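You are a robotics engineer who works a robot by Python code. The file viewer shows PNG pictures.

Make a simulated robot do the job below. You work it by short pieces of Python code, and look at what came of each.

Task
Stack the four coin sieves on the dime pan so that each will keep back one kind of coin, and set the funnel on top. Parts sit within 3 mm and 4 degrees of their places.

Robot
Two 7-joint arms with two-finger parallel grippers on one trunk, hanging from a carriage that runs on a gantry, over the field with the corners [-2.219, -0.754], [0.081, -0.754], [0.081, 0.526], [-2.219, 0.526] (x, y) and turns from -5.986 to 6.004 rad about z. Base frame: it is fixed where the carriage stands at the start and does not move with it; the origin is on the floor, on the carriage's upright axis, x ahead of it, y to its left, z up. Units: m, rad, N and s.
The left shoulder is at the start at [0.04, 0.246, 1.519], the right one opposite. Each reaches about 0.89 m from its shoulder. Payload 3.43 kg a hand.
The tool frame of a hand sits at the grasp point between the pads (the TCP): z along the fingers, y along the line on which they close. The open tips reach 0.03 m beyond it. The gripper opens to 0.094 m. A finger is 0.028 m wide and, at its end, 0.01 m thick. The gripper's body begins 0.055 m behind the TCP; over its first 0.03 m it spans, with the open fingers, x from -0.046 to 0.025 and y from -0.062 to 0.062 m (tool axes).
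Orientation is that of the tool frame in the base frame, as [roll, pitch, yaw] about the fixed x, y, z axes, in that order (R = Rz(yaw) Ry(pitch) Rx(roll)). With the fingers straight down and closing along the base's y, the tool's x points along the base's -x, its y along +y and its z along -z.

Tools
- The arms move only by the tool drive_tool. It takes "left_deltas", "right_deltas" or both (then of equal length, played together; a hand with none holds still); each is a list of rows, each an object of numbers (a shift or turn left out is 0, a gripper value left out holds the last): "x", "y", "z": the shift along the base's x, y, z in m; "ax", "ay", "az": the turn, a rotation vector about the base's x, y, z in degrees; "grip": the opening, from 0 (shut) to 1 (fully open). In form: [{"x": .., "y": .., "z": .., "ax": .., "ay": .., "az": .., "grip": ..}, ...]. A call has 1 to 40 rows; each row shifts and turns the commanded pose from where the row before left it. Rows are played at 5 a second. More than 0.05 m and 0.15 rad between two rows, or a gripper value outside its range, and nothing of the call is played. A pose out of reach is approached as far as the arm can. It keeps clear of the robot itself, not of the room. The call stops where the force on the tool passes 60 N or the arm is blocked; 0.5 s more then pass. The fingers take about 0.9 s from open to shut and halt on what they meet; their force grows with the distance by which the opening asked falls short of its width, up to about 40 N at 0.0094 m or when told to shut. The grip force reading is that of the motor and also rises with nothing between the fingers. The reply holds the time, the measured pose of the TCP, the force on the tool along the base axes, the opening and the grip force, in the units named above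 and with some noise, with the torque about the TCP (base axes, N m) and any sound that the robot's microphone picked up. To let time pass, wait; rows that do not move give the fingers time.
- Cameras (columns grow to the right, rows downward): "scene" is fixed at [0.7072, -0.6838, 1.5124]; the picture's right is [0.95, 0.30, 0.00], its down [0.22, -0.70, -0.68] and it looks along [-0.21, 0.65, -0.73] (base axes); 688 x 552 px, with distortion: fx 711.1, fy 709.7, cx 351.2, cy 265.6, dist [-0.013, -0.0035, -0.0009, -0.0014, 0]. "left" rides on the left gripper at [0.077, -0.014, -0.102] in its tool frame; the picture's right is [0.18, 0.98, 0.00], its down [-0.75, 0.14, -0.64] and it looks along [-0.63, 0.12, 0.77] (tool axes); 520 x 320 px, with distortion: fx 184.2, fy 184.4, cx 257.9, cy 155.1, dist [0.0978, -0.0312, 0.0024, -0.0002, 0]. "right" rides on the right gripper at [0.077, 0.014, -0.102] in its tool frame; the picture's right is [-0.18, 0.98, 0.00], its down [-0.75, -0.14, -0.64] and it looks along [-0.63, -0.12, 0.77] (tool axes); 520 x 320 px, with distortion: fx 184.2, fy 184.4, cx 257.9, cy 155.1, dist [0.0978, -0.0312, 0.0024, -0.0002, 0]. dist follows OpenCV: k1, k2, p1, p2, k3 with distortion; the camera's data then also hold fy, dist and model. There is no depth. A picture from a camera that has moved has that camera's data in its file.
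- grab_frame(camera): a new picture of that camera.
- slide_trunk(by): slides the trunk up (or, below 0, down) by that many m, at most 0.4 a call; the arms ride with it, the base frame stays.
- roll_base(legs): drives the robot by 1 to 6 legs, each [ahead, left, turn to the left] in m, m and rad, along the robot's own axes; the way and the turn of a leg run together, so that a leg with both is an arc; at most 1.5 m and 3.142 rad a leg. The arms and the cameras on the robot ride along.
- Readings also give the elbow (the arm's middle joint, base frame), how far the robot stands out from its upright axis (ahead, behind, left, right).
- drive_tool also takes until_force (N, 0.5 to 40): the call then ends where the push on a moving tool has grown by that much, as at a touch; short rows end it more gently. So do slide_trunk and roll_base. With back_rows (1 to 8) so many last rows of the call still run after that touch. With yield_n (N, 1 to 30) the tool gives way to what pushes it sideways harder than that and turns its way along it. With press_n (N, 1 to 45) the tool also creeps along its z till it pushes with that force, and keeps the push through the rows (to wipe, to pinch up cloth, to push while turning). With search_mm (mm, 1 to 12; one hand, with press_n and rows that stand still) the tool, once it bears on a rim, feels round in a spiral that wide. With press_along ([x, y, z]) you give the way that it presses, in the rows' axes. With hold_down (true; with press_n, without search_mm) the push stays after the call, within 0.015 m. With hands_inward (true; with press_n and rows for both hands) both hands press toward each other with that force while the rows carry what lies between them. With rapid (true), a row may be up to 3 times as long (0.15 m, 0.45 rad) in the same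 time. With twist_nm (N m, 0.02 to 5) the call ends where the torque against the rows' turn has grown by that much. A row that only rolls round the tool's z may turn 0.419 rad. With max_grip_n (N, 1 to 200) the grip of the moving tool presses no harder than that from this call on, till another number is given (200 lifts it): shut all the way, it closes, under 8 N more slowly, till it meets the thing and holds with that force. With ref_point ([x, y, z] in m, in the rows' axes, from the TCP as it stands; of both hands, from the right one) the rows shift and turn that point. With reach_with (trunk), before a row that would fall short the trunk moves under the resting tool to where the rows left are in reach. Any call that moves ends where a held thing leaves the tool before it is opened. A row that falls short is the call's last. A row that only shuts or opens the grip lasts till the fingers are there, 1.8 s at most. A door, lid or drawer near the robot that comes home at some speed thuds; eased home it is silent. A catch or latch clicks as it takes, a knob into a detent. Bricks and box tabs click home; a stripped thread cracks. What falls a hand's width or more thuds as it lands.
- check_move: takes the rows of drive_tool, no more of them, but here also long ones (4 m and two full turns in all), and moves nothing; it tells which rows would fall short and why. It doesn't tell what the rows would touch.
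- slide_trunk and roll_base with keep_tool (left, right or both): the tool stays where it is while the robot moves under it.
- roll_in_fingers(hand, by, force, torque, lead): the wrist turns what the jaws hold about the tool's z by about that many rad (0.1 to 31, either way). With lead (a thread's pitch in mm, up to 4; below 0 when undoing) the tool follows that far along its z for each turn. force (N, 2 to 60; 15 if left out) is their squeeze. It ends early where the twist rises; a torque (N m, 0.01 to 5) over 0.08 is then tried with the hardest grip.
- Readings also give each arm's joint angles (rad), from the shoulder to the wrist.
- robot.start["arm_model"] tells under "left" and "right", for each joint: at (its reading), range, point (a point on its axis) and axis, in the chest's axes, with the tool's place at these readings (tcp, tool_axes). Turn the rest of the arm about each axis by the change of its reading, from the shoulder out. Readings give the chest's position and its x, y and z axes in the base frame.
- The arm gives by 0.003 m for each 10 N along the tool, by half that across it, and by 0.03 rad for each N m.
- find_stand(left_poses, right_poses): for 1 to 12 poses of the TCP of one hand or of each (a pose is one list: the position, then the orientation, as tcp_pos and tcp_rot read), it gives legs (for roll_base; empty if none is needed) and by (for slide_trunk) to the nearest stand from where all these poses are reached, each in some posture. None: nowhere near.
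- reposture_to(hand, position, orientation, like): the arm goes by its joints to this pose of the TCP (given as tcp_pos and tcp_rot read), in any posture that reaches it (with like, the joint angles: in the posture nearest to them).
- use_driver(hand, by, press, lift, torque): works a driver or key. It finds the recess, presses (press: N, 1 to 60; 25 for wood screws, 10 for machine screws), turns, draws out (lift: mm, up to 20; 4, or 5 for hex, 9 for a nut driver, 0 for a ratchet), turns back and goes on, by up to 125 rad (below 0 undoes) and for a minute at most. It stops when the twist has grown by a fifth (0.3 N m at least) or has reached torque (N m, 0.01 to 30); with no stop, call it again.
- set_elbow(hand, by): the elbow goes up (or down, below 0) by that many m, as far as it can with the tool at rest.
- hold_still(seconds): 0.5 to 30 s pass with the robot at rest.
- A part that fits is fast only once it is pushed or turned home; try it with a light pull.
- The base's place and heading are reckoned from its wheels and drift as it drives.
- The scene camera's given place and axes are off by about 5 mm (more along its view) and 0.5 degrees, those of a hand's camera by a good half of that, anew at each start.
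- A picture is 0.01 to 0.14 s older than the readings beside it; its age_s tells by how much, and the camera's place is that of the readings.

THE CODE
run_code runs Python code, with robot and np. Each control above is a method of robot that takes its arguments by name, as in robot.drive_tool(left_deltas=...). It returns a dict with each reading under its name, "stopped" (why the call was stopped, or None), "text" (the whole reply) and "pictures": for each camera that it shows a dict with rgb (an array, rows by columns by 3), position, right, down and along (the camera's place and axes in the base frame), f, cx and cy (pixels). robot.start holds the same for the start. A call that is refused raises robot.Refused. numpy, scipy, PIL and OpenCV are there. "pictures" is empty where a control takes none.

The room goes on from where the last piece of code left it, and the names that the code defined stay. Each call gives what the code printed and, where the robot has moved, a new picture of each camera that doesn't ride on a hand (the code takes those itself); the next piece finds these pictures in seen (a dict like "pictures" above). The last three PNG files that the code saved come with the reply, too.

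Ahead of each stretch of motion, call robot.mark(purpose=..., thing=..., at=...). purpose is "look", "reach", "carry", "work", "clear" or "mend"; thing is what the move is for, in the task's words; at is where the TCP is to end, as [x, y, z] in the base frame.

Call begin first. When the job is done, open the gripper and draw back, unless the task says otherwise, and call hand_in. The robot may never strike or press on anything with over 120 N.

Request:
begin()

```text
The code runs in /workdir/runs/start0.
time_s: 0.0
left_tcp_pos: [0.4471, 0.1166, 1.0306]
left_tcp_rot: [-3.14, 0.001, 3.141]
left_contact_force: [0.5, -0.3, -0.6]
left_wrist_torque: [-0.03, -0.01, 0.02]
left_finger_gap: 0.0943
left_finger_force: 0.0
left_joint angles: [0.101, -0.031, -0.304, 1.648, -0.002, -1.754, 0.307]
left_elbow: [0.1027, 0.2274, 1.187]
right_tcp_pos: [0.504, -0.3481, 1.044]
right_tcp_rot: [3.141, -0.001, -3.14]
right_contact_force: [-0.5, -0.2, -0.1]
right_wrist_torque: [-0.03, 0.0, -0.02]
right_finger_gap: 0.0941
right_finger_force: 0.1
right_joint angles: [0.243, 0.052, 0.209, 1.503, 0.002, -1.751, -0.216]
right_elbow: [0.1506, -0.2691, 1.1987]
trunk travel left (down, up): [-0.752, 0.029]
robot x, y, heading: [-0.0017, 0.0011, -0.0]
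stands out: [0.55, 0.094, 0.305, 0.41]
chest position: [0.0007, 0.0006, 1.5179]
chest axes: [[1.0, 0.0, 0.0], [0.0, 1.0, 0.0], [0.0, 0.0, 1.0]]
at 0 s; pictures: scene
```

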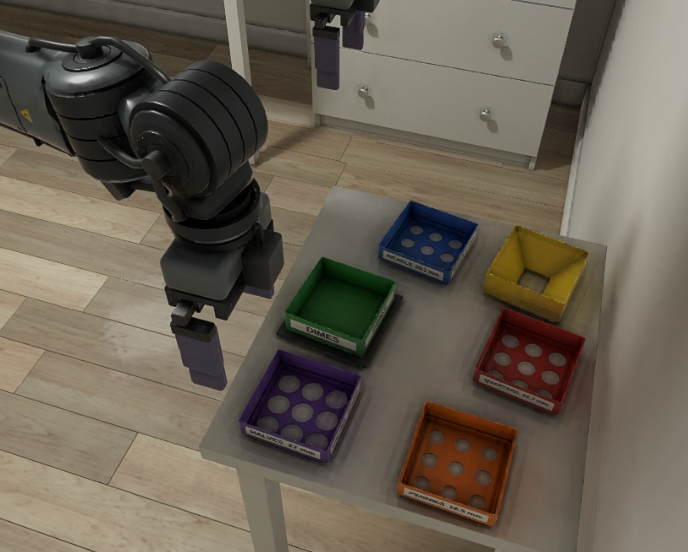

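```python
from PIL import Image
import cv2, pickle
print(robot.start.keys())
print(robot.start['arm_model'])
P={}
for c in ['scene','left','right']:
    r=robot.grab_frame(camera=c)
    p=r['pictures'][c]; P[c]=p
    print(c,{k:v for k,v in p.items() if k!='rgb'})
im=Image.fromarray(P['scene']['rgb']).crop((190,170,640,552)).resize((1800,1528),Image.LANCZOS); im.save('s.png')
Image.fromarray(P['left']['rgb']).resize((1560,960),Image.LANCZOS).save('l.png')
Image.fromarray(P['right']['rgb']).resize((1560,960),Image.LANCZOS).save('r.png')
```

```text
dict_keys(['stopped', 'text', 'time_s', 'left_tcp_pos', 'left_tcp_rot', 'left_contact_force', 'left_wrist_torque', 'left_finger_gap', 'left_finger_force', 'left_joint angles', 'left_elbow', 'right_tcp_pos', 'right_tcp_rot', 'right_contact_force', 'right_wrist_torque', 'right_finger_gap', 'right_finger_force', 'right_joint angles', 'right_elbow', 'trunk travel left (down, up)', 'robot x, y, heading', 'stands out', 'chest position', 'chest axes', 'pictures', 'arm_model'])
{'left': {'at': [0.1014, -0.03229, -0.30299, 1.64672, -0.00227, -1.75318, 0.30683], 'range': [[-1.15192, 2.96706], [-0.40143, 2.56563], [-2.56563, 2.56563], [0.03491, 2.51327], [-1.46608, 1.46608], [-2.00713, 2.00713], [-3.00197, 3.00197]], 'point': [[0.04, 0.1732, 0.0], [0.04, 0.2462, 0.0], [0.0503, 0.2429, -0.101], [0.104, 0.2259, -0.3335], [0.3749, 0.1407, -0.3129], [0.4482, 0.1175, -0.2988], [0.4482, 0.1175, -0.3538]], 'axis': [[0.0, -1.0, 0.0], [0.9949, 0.0, 0.1013], [-0.1013, 0.0322, 0.9943], [-0.3, -0.9539, 0.0004], [-0.1729, 0.0548, 0.9834], [-0.3021, -0.9533, 0.0], [0.0, 0.0, 1.0]], 'slides': [False, False, False, False, False, False, False], 'tcp': [0.4482, 0.1175, -0.4888], 'tool_axes': [[-1.0, 0.0001, 0.0], [0.0001, 1.0, 0.0], [0.0, 0.0, -1.0]]}, 'right':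 {'at': [0.24295, 0.05288, 0.20944, 1.5029, 0.0014, -1.75126, -0.21729], 'range': [[-1.15192, 2.96706], [-0.40143, 2.56563], [-2.56563, 2.56563], [0.03491, 2.51327], [-1.46608, 1.46608], [-2.00713, 2.00713], [-3.00197, 3.00197]], 'point': [[0.04, -0.1732, 0.0], [0.04, -0.2462, 0.0], [0.0644, -0.2516, -0.0985], [0.151, -0.2706, -0.3207], [0.4284, -0.3314, -0.3006], [0.5035, -0.348, -0.2866], [0.5035, -0.348, -0.3416]], 'axis': [[0.0, -1.0, 0.0], [-0.9706, 0.0, -0.2405], [0.2402, -0.0529, -0.9693], [-0.2142, -0.9768, 0.0003], [0.1754, -0.0387, -0.9837], [-0.2155, -0.9765, 0.0], [0.0001, 0.0, -1.0]], 'slides': [False, False, False, False, False, False, False], 'tcp': [0.5035, -0.348, -0.4766], 'tool_axes': [[-1.0, 0.0, -0.0001], [0.0, 1.0, 0.0], [0.0001, 0.0, -1.0]]}}
scene {'position': array([ 0.7072, -0.6838,  1.5124]), 'right': array([0.9531, 0.3027, 0.    ]), 'down': array([ 0.2216, -0.6975, -0.6815]), 'along': array([-0.2063,  0.6495, -0.7318]), 'f': 711.1, 'cx': 351.2, 'cy': 265.6, 'fy': 709.7, 'dist': array([-0.013 , -0.0035, -0.0009, -0.0014,  0.    ]), 'model': 'radial', 'age_s': 0.017}
left {'position': array([0.3711, 0.104 , 1.1344]), 'right': array([-1.854e-01,  9.826e-01, -2.000e-04]), 'down': array([0.7534, 0.1423, 0.642 ]), 'along': array([ 0.6309,  0.119 , -0.7667]), 'f': 184.2, 'cx': 257.9, 'cy': 155.1, 'fy': 184.4, 'dist': array([ 0.0978, -0.0312,  0.0024, -0.0002,  0.    ]), 'model': 'radial', 'age_s': 0.038}
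right {'position': array([ 0.4265, -0.334 ,  1.1443]), 'right': array([1.835e-01, 9.830e-01, 3.000e-04]), 'down': array([ 0.7538, -0.1409,  0.6418]), 'along': array([ 0.6309, -0.1175, -0.7668]), 'f': 184.2, 'cx': 257.9, 'cy': 155.1, 'fy': 184.4, 'dist': array([ 0.0978, -0.0312,  0.0024, -0.0002,  0.    ]), 'model': 'radial', 'age_s': 0.02}
at 0 s; pictures: s.png, l.png, r.png
```

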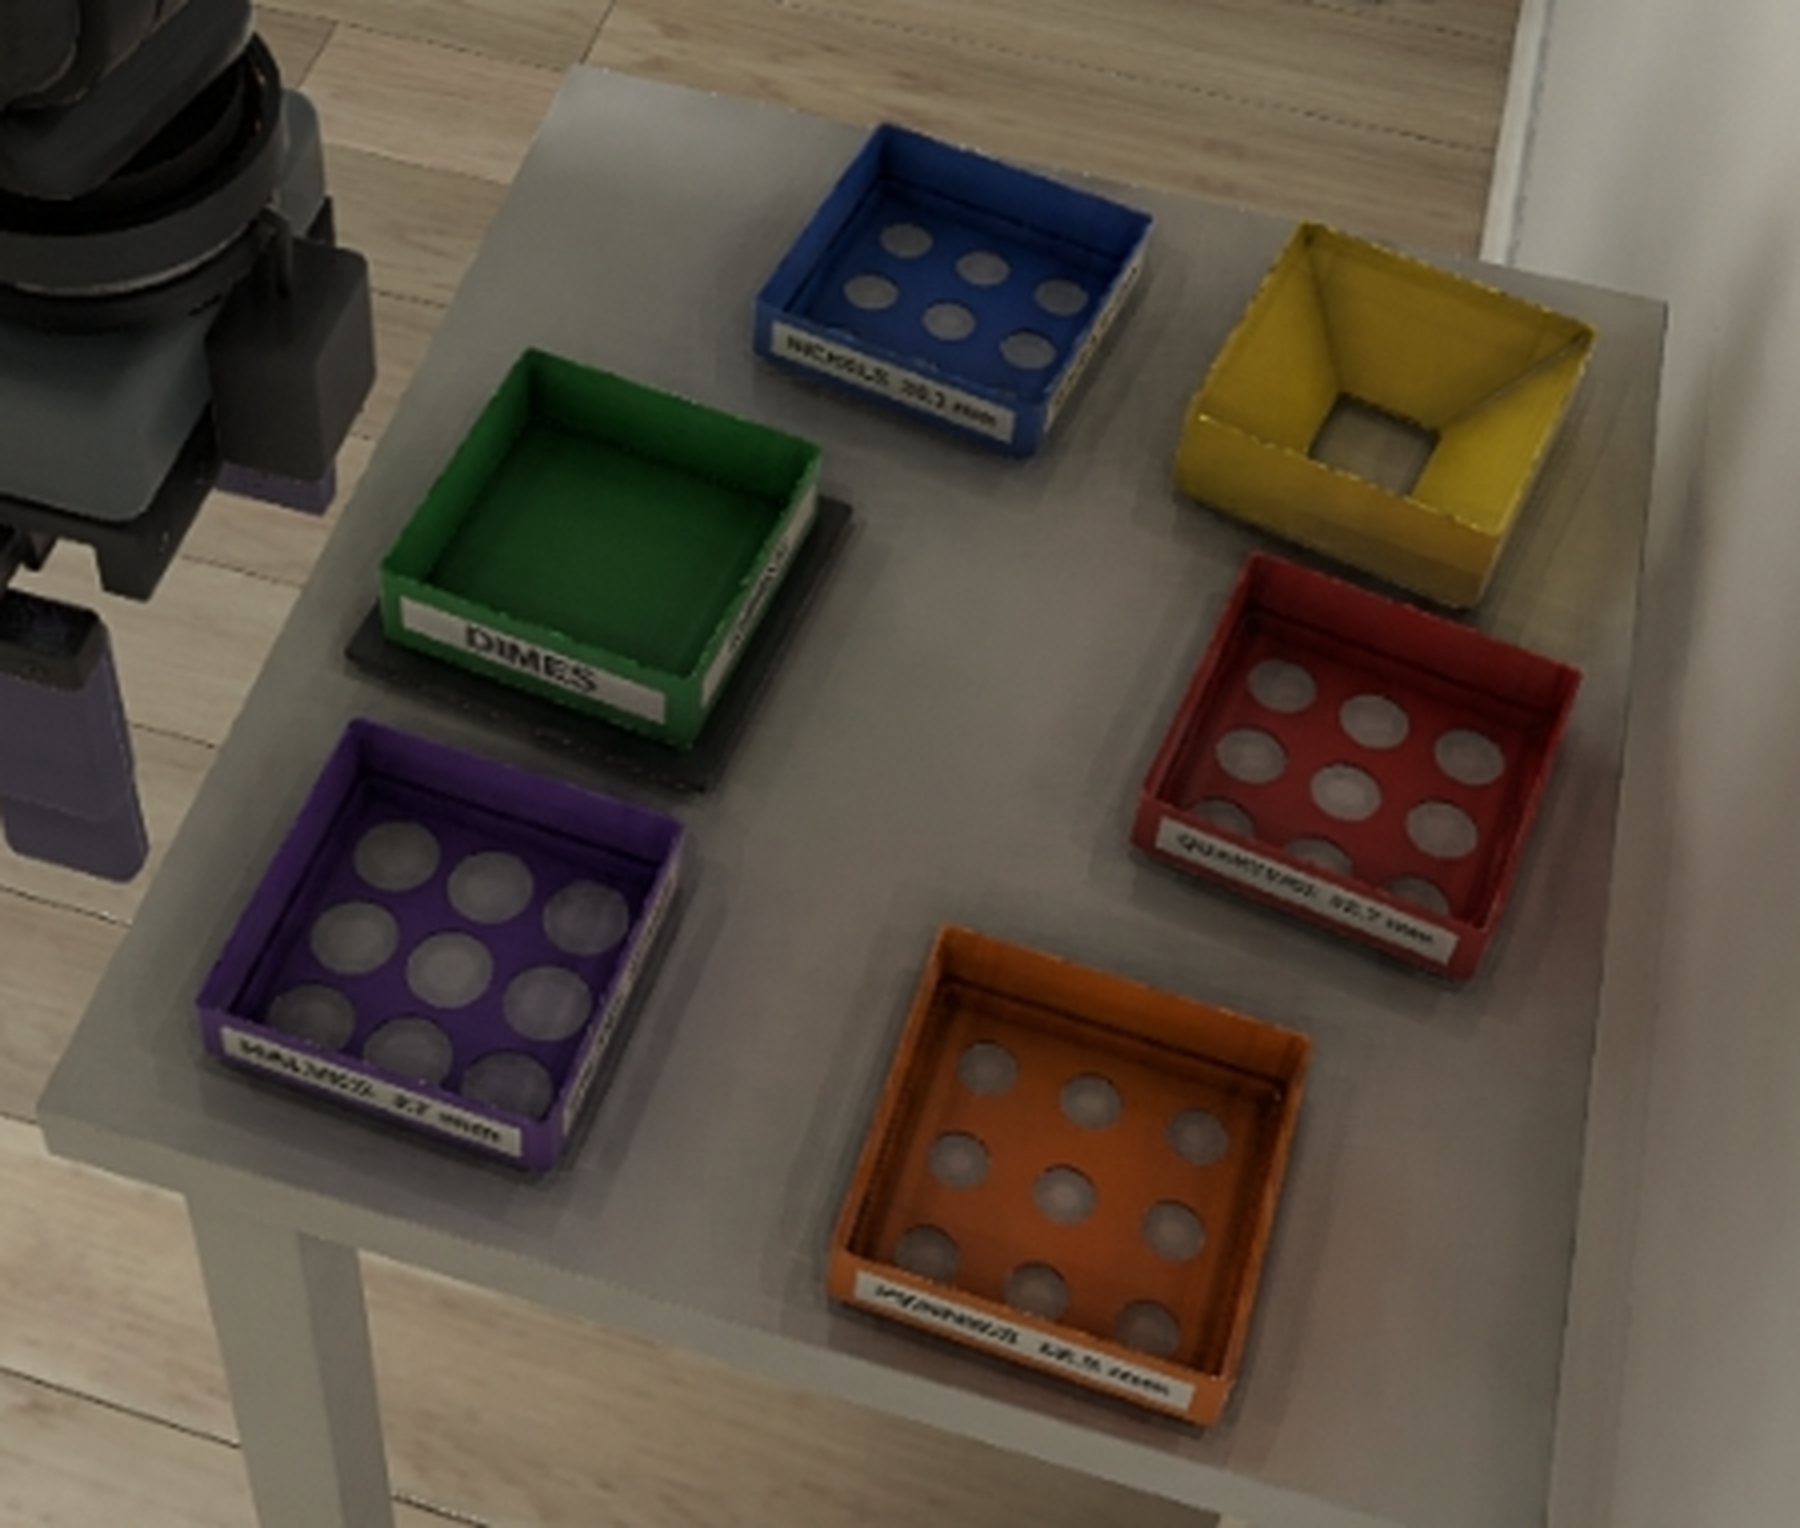

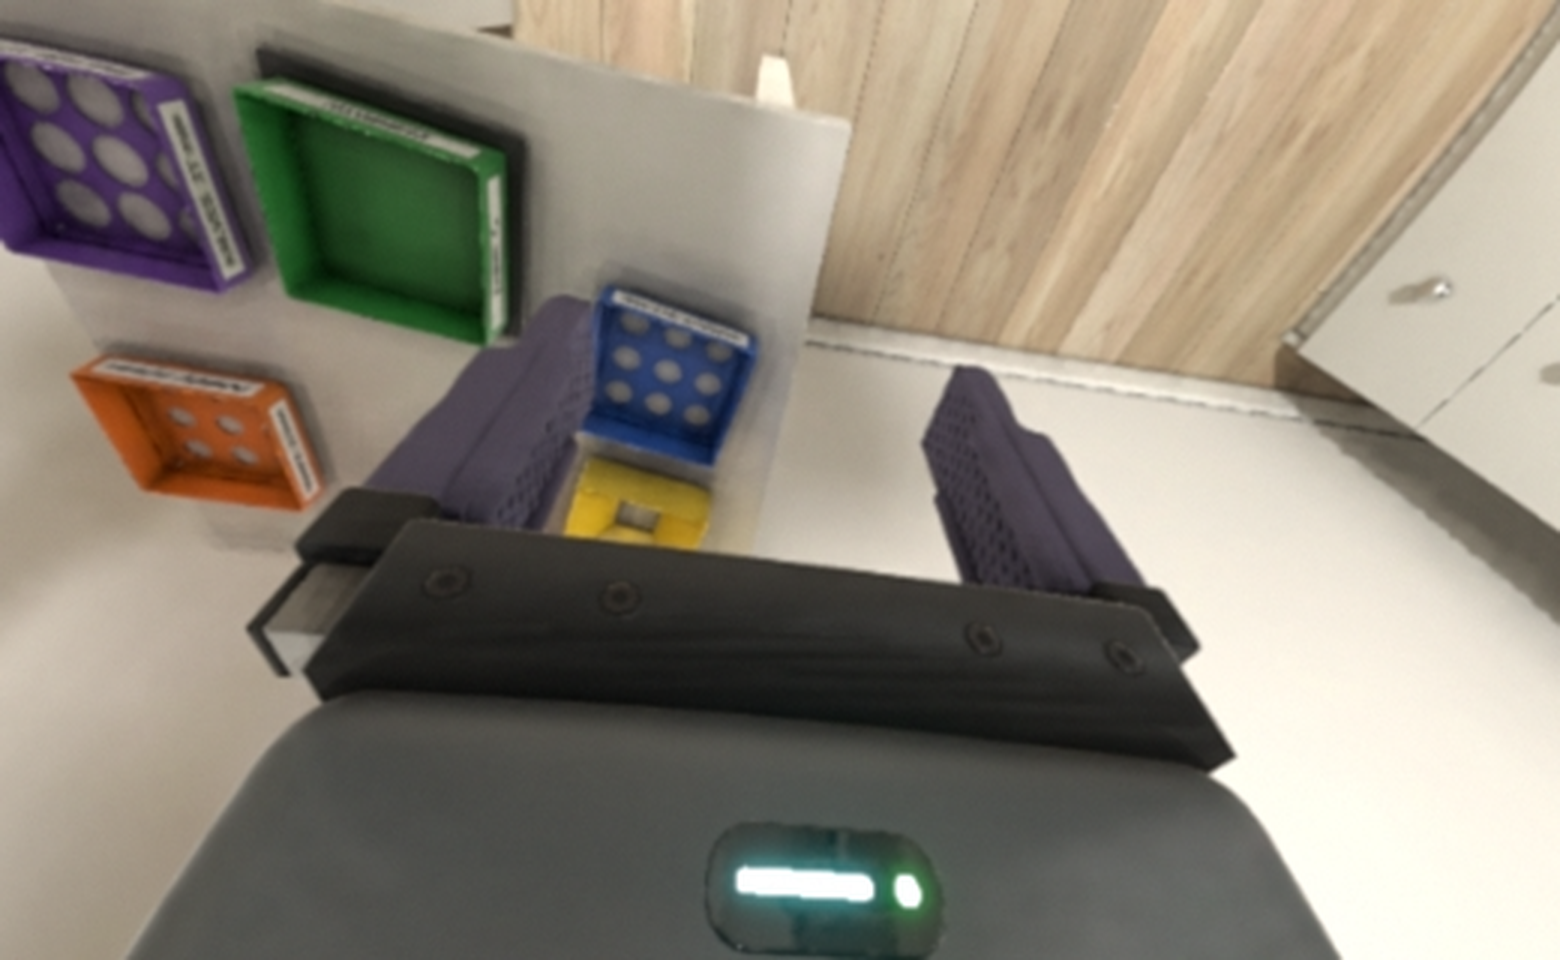

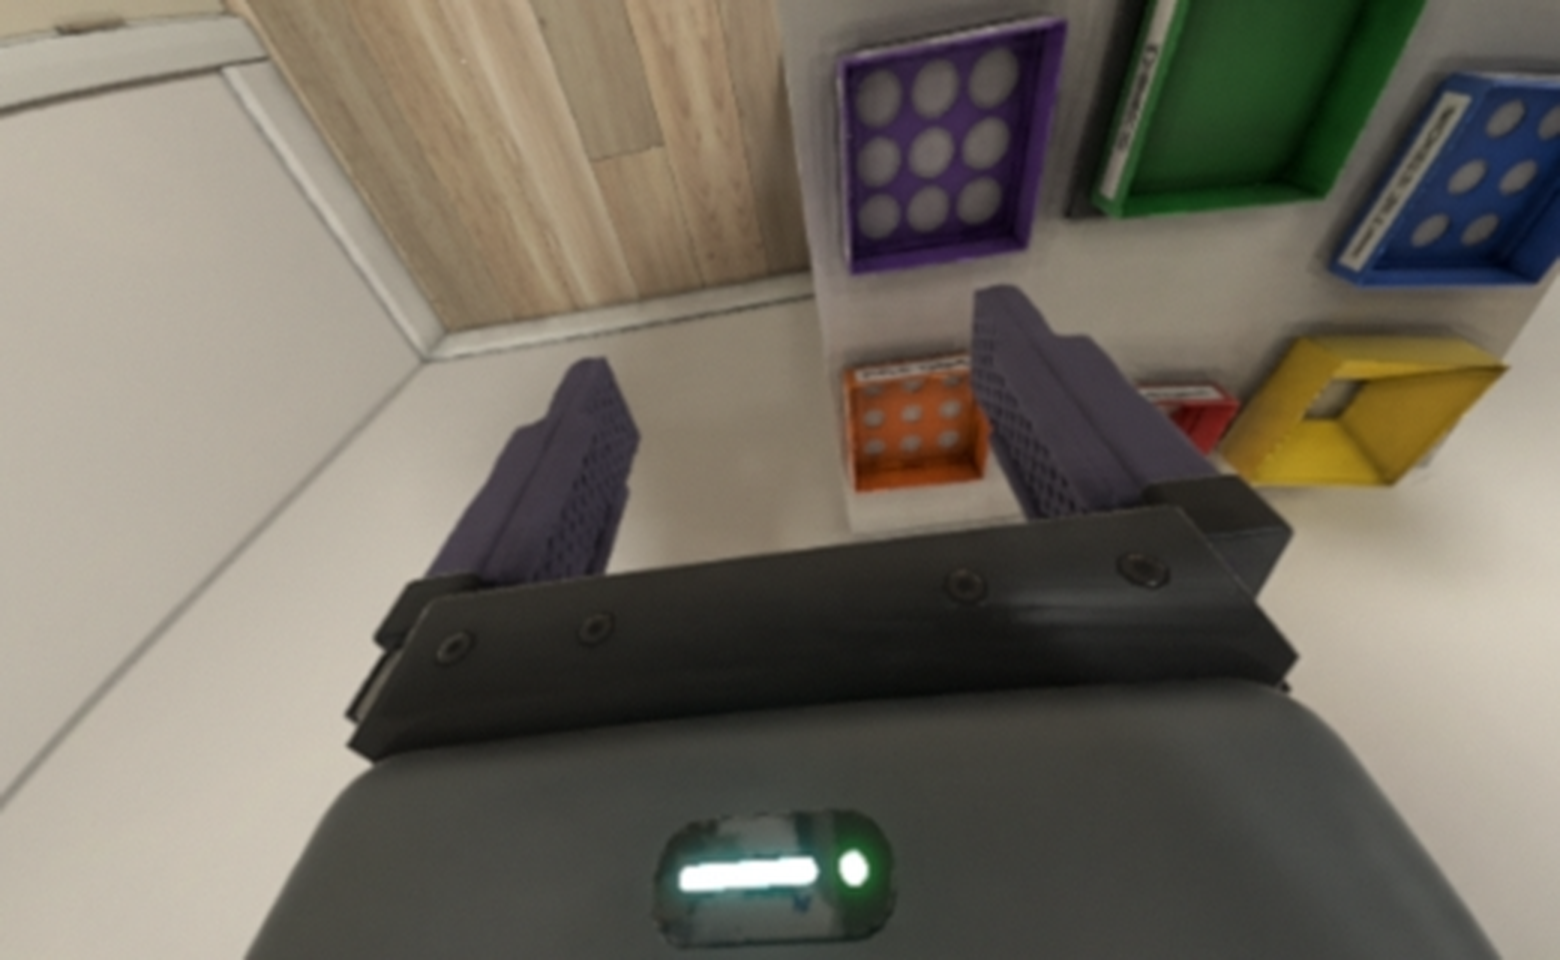

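```python
def grab(c,n=6):
    acc=[];ps=[]
    for i in range(n):
        p=robot.grab_frame(camera=c)['pictures'][c]; acc.append(p['rgb'].astype(np.float32)); ps.append(p)
    q=dict(p); q['rgb']=np.mean(acc,0)
    for k in ['position','right','down','along']:
        q[k]=np.mean([np.array(x[k]) for x in ps],0)
    return q
def Rof(p):
    R=np.array([p['right'],p['down'],p['along']],float)
    u,s,vt=np.linalg.svd(R); return u@vt
def Kof(p): return np.array([[p['f'],0,p['cx']],[0,p['fy'],p['cy']],[0,0,1.]])
def proj(p,X):
    X=np.atleast_2d(np.array(X,float)); Y=(X-p['position'])@Rof(p).T
    x=Y[:,0]/Y[:,2]; y=Y[:,1]/Y[:,2]; k1,k2,p1,p2,k3=p['dist']; r2=x*x+y*y
    d=1+k1*r2+k2*r2*r2+k3*r2**3
    xd=x*d+2*p1*x*y+p2*(r2+2*x*x); yd=y*d+p1*(r2+2*y*y)+2*p2*x*y
    return np.c_[xd*p['f']+p['cx'],yd*p['fy']+p['cy']]
def ray(p,uv):
    uv=np.array(uv,float).reshape(-1,1,2)
    n=cv2.undistortPointsIter(uv,Kof(p),np.array(p['dist']),None,None,(cv2.TERM_CRITERIA_COUNT|cv2.TERM_CRITERIA_EPS,100,1e-10)).reshape(-1,2)
    d=np.c_[n,np.ones(len(n))]@Rof(p); return d/np.linalg.norm(d,axis=1)[:,None]
def onz(p,uv,z):
    d=ray(p,uv); t=(z-p['position'][2])/d[:,2]; return p['position']+d*t[:,None]
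def tri(obs):
    A=np.zeros((3,3));b=np.zeros(3)
    for p,uv in obs:
        d=ray(p,uv)[0]; M=np.eye(3)-np.outer(d,d); A+=M;b+=M@p['position']
    X=np.linalg.solve(A,b)
    return X,[np.round(proj(p,X)[0]-uv,1) for p,uv in obs]
def crop(p,box,s,name=None,g=1.0):
    a=np.clip(255*(np.clip(p['rgb'],0,255)/255.)**g,0,255).astype(np.uint8)
    im=Image.fromarray(a).crop(box); im=im.resize((im.width*s,im.height*s),Image.BICUBIC)
    if name: im.save(name)
    return im
P0={c:grab(c,8) for c in ['scene','left','right']}
S=lambda x,y:(190+(x+.5)/4-.5,170+(y+.5)/4-.5)
H=lambda x,y:((x+.5)/3-.5,(y+.5)/3-.5)
sc,L,R=P0['scene'],P0['left'],P0['right']
pts={
'g_-x-y':[(sc,S(383,566)),(L,H(236,92))],
'g_-x+y':[(sc,S(530,348)),(L,H(497,172))],
'g_+x+y':[(sc,S(822,443)),(L,H(485,345)),(R,H(1330,198))],
'g_+x-y':[(sc,S(697,680)),(L,H(288,296)),(R,H(1115,217))],
'p_-x-y':[(sc,S(198,1000)),(R,H(843,62))],
'p_-x+y':[(sc,S(355,718)),(R,H(1065,22))],
'p_+x+y':[(sc,S(686,822)),(R,H(1028,249)),(L,H(218,290))],
'p_+x-y':[(sc,S(555,1122)),(R,H(852,274))],
'o_+x-y':[(sc,S(1230,1383)),(R,H(856,490)),(L,H(143,491))],
'o_+x+y':[(sc,S(1313,1038)),(R,H(981,481)),(L,H(303,510))],
'y_-x+y':[(sc,S(1307,224)),(R,H(1506,368)),(L,H(711,505))],
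'y_+x+y':[(sc,S(1597,322)),(R,H(1393,484))],
'b_+x-y':[(sc,S(1043,405)),(R,H(1350,286)),(L,H(581,431))],
'b_+x+y':[(sc,S(1153,215)),(R,H(1535,283)),(L,H(713,465))],
'table-x+y':[(sc,S(572,66)),(L,H(850,122))],
}
for k,o in pts.items():
    X,e=tri(o); print(k,np.round(X,4),e)
crop(sc,(230,240,420,470),8,'a.png',0.7)
crop(sc,(370,190,600,420),7,'b.png',0.7)
crop(sc,(380,385,540,535),9,'c.png',0.7)
```

```text
g_-x-y [ 0.4562 -0.1486  0.7967] [array([ 6.3, -0.3]), array([-4.9, -6.6])]
g_-x+y [ 0.4674 -0.0344  0.7907] [array([ 6.4, -1.2]), array([-3.3, -6.3])]
g_+x+y [ 0.5751 -0.0518  0.7987] [array([ 4.5, -2.7]), array([-1.7, -2.7]), array([-1.3, -0.4])]
g_+x-y [ 0.5641 -0.1602  0.7967] [array([ 4.9, -1.9]), array([-2.6, -3.7]), array([-0.6,  0.4])]
p_-x-y [ 0.4577 -0.3095  0.7898] [array([ 4.6, -2.4]), array([-3.1, -2.7])]
p_-x+y [ 0.4645 -0.2065  0.7977] [array([ 2.9, -2.9]), array([-3.3, -1.5])]
p_+x+y [ 0.5747 -0.2052  0.7881] [array([ 5.3, -3. ]), array([-1.7, -0.2]), array([-2.2, -2.9])]
p_+x-y [ 0.5668 -0.3137  0.7869] [array([ 3.4, -2.9]), array([-2.2, -1.3])]
o_+x-y [ 0.7638 -0.3278  0.7852] [array([ 6.3, -5.4]), array([-1.4,  0.8]), array([-0.9, -3.4])]
o_+x+y [ 0.7687 -0.2203  0.786 ] [array([ 5.3, -3.5]), array([-0.6, -0.2]), array([-1.4, -2.2])]
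y_-x+y [0.7123 0.1103 0.7908] [array([ 1.8, -1.5]), array([-1.2, -3.3]), array([-0.7,  1.5])]
y_+x+y [0.8152 0.0824 0.798 ] [array([ 0.2, -1.4]), array([-1.2, -0.3])]
b_+x-y [6.429e-01 1.000e-04 7.840e-01] [array([ 5.3, -1.6]), array([ 1.8, -0.1]), array([-1.9, -3.4])]
b_+x+y [0.659  0.1047 0.7868] [array([ 3.4, -2.3]), array([ 0.2, -0.3]), array([-1.1, -2.1])]
table-x+y [0.4153 0.1548 0.7523] [array([ 3.7, -1. ]), array([-0.8, -4.2])]
at 0 s; pictures: a.png, b.png, c.png
```

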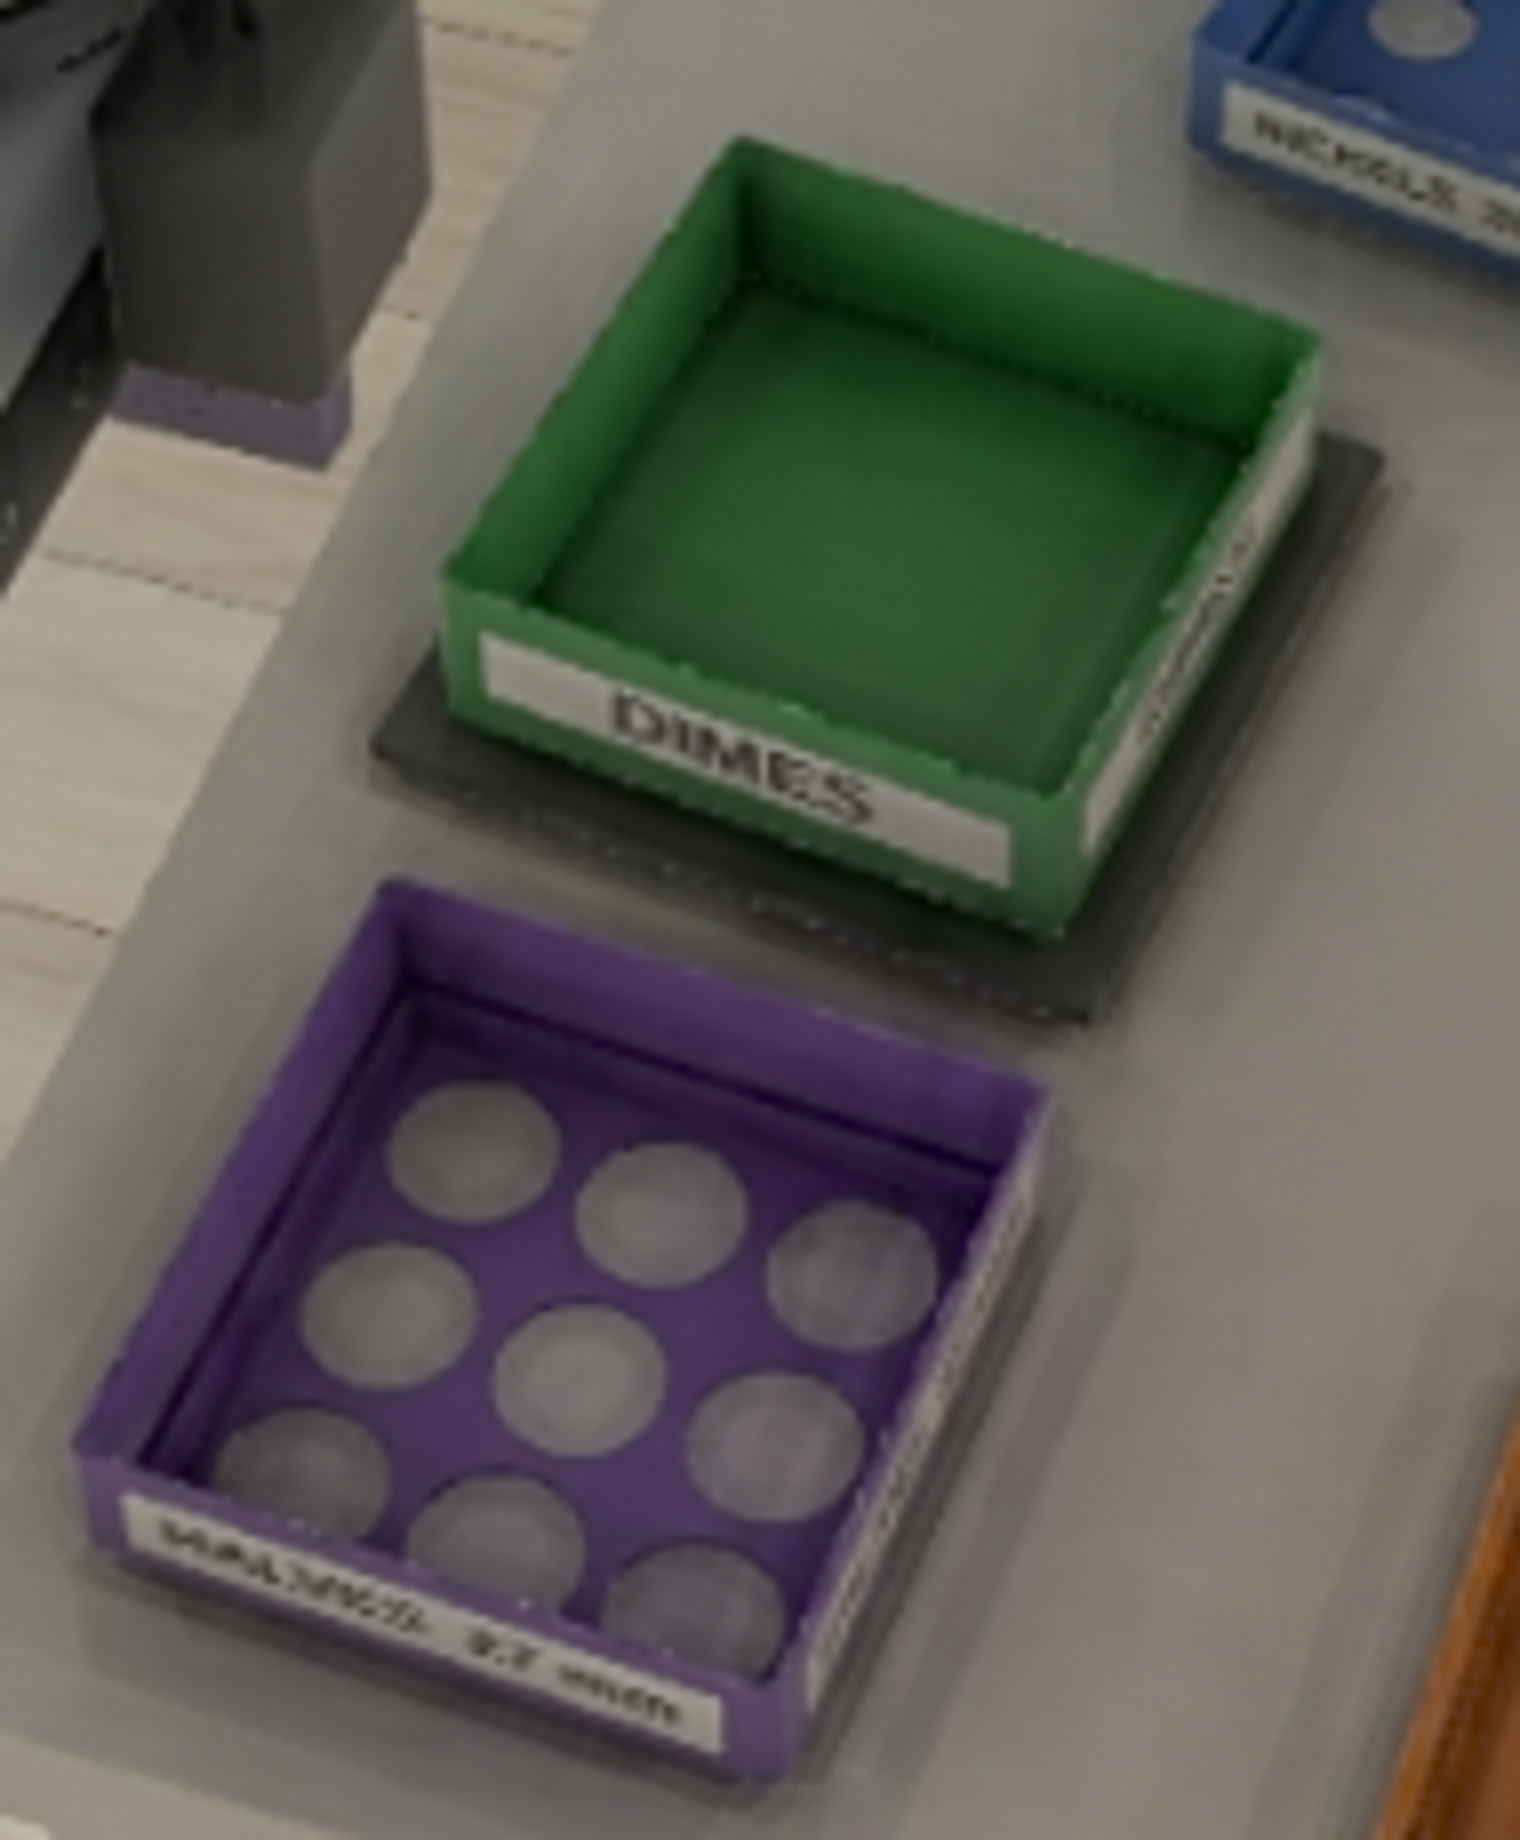

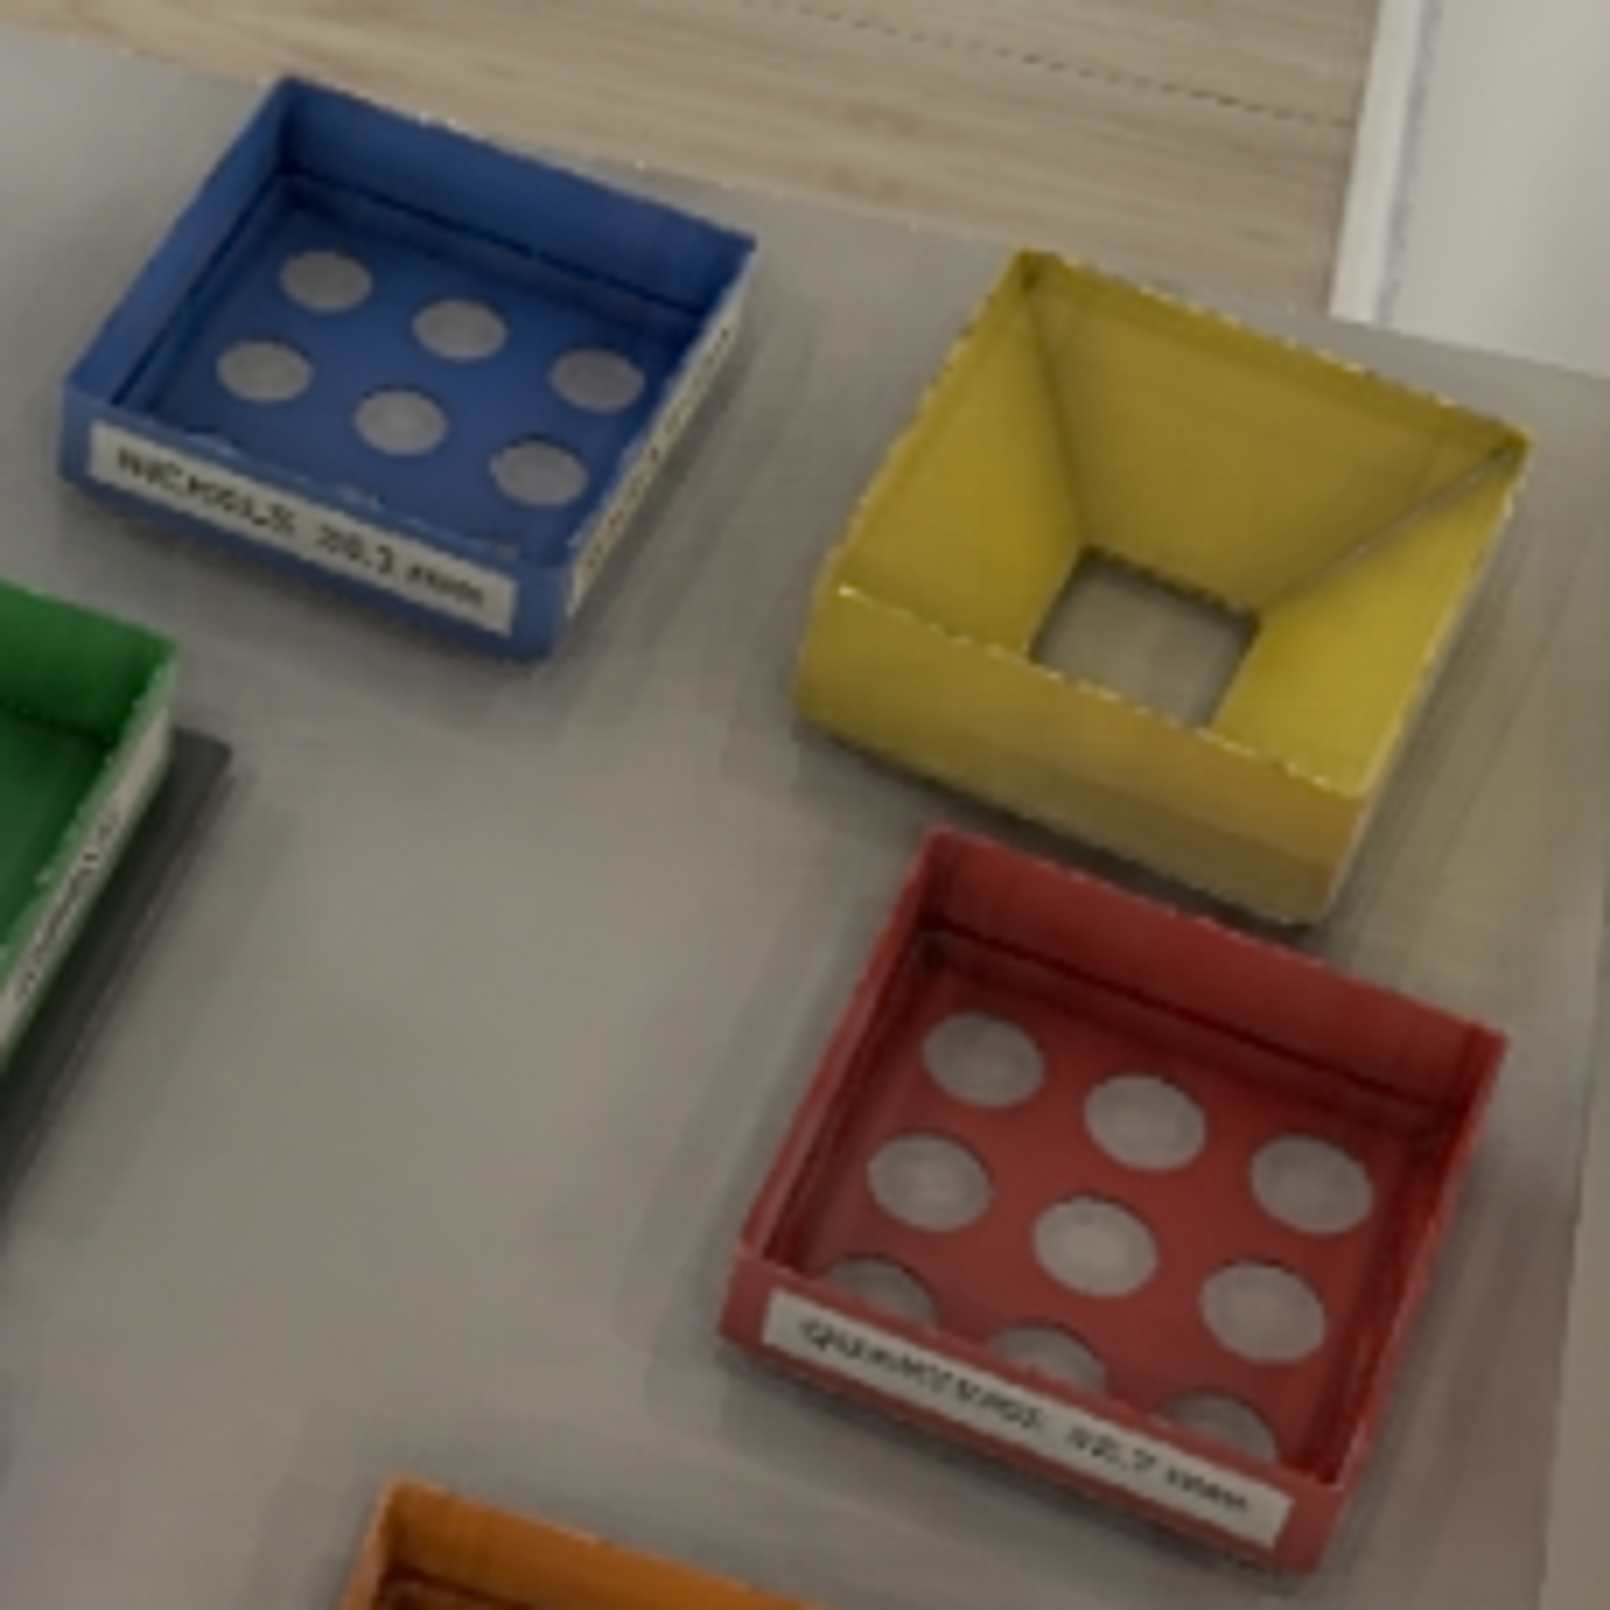

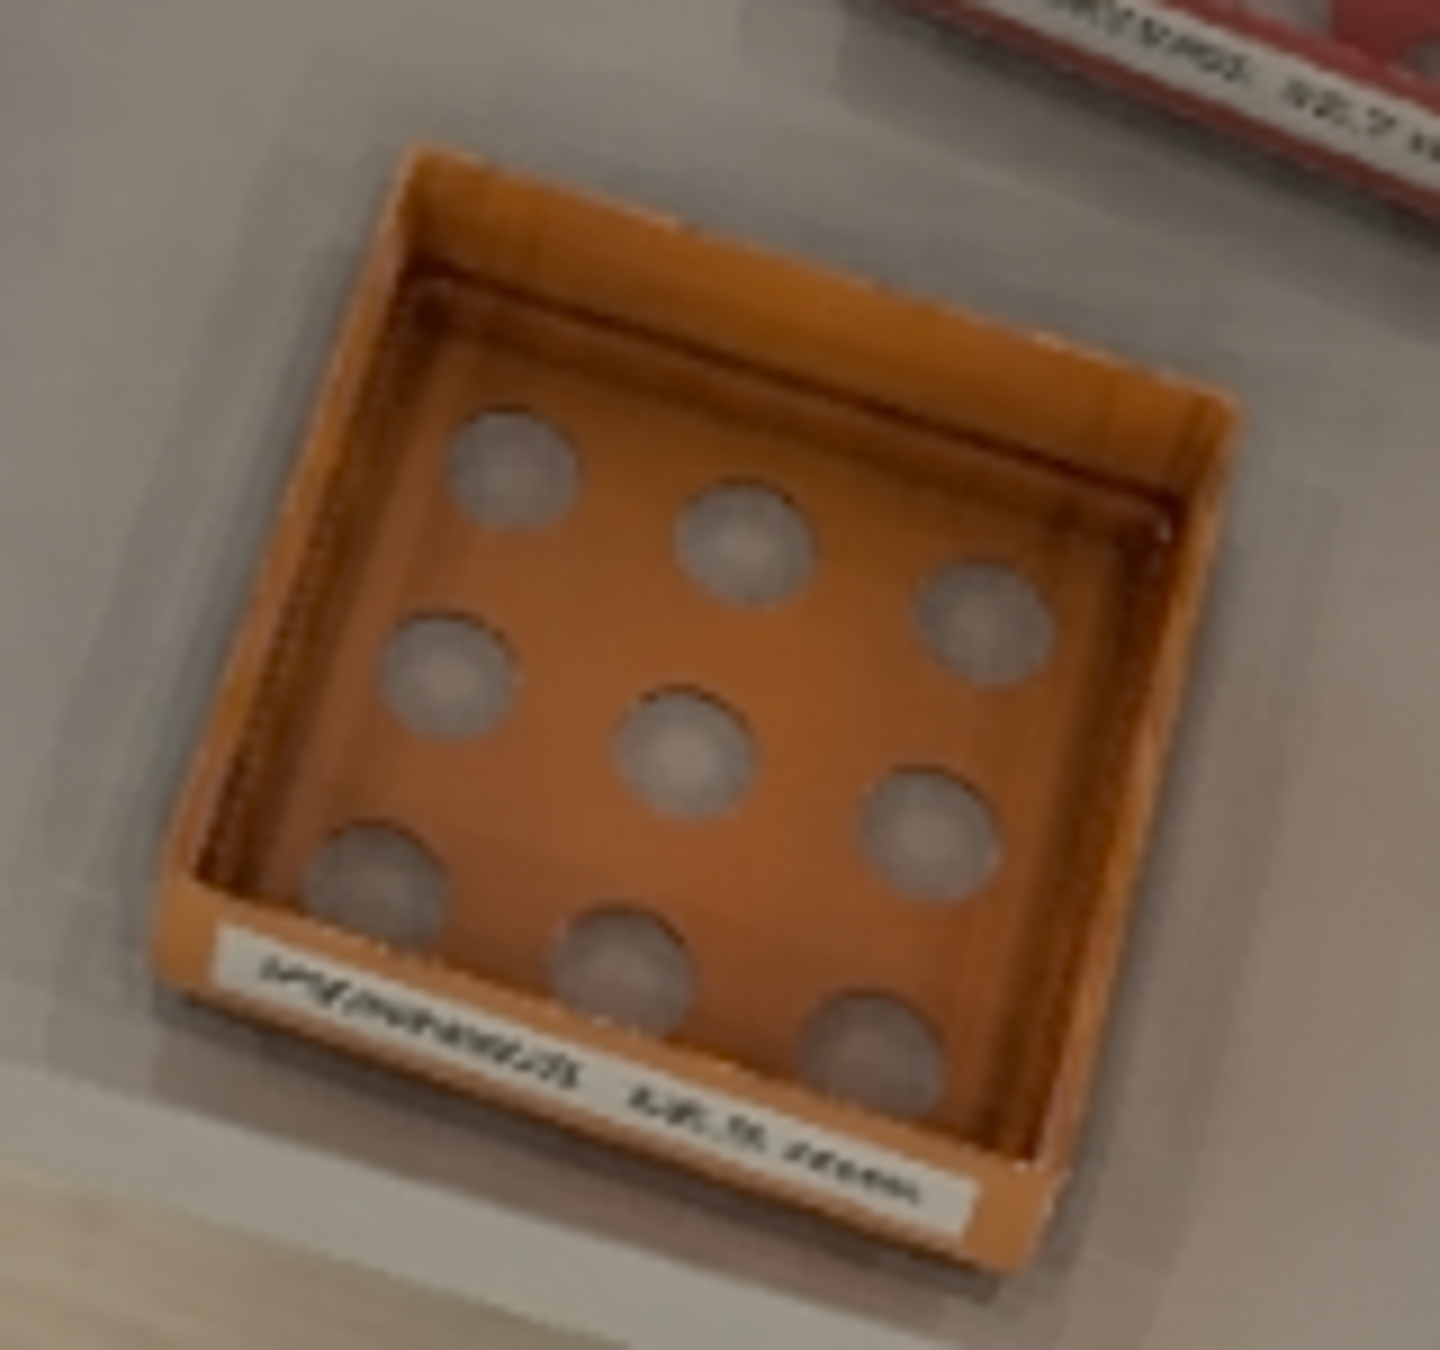

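```python
crop(R,(265,0,520,185),7,'a.png',0.8)
crop(L,(0,0,290,190),6,'b.png',0.9)
crop(sc,(475,215,600,330),13,'c.png',0.8)
```

```text
at 0 s; pictures: a.png, b.png, c.png
```

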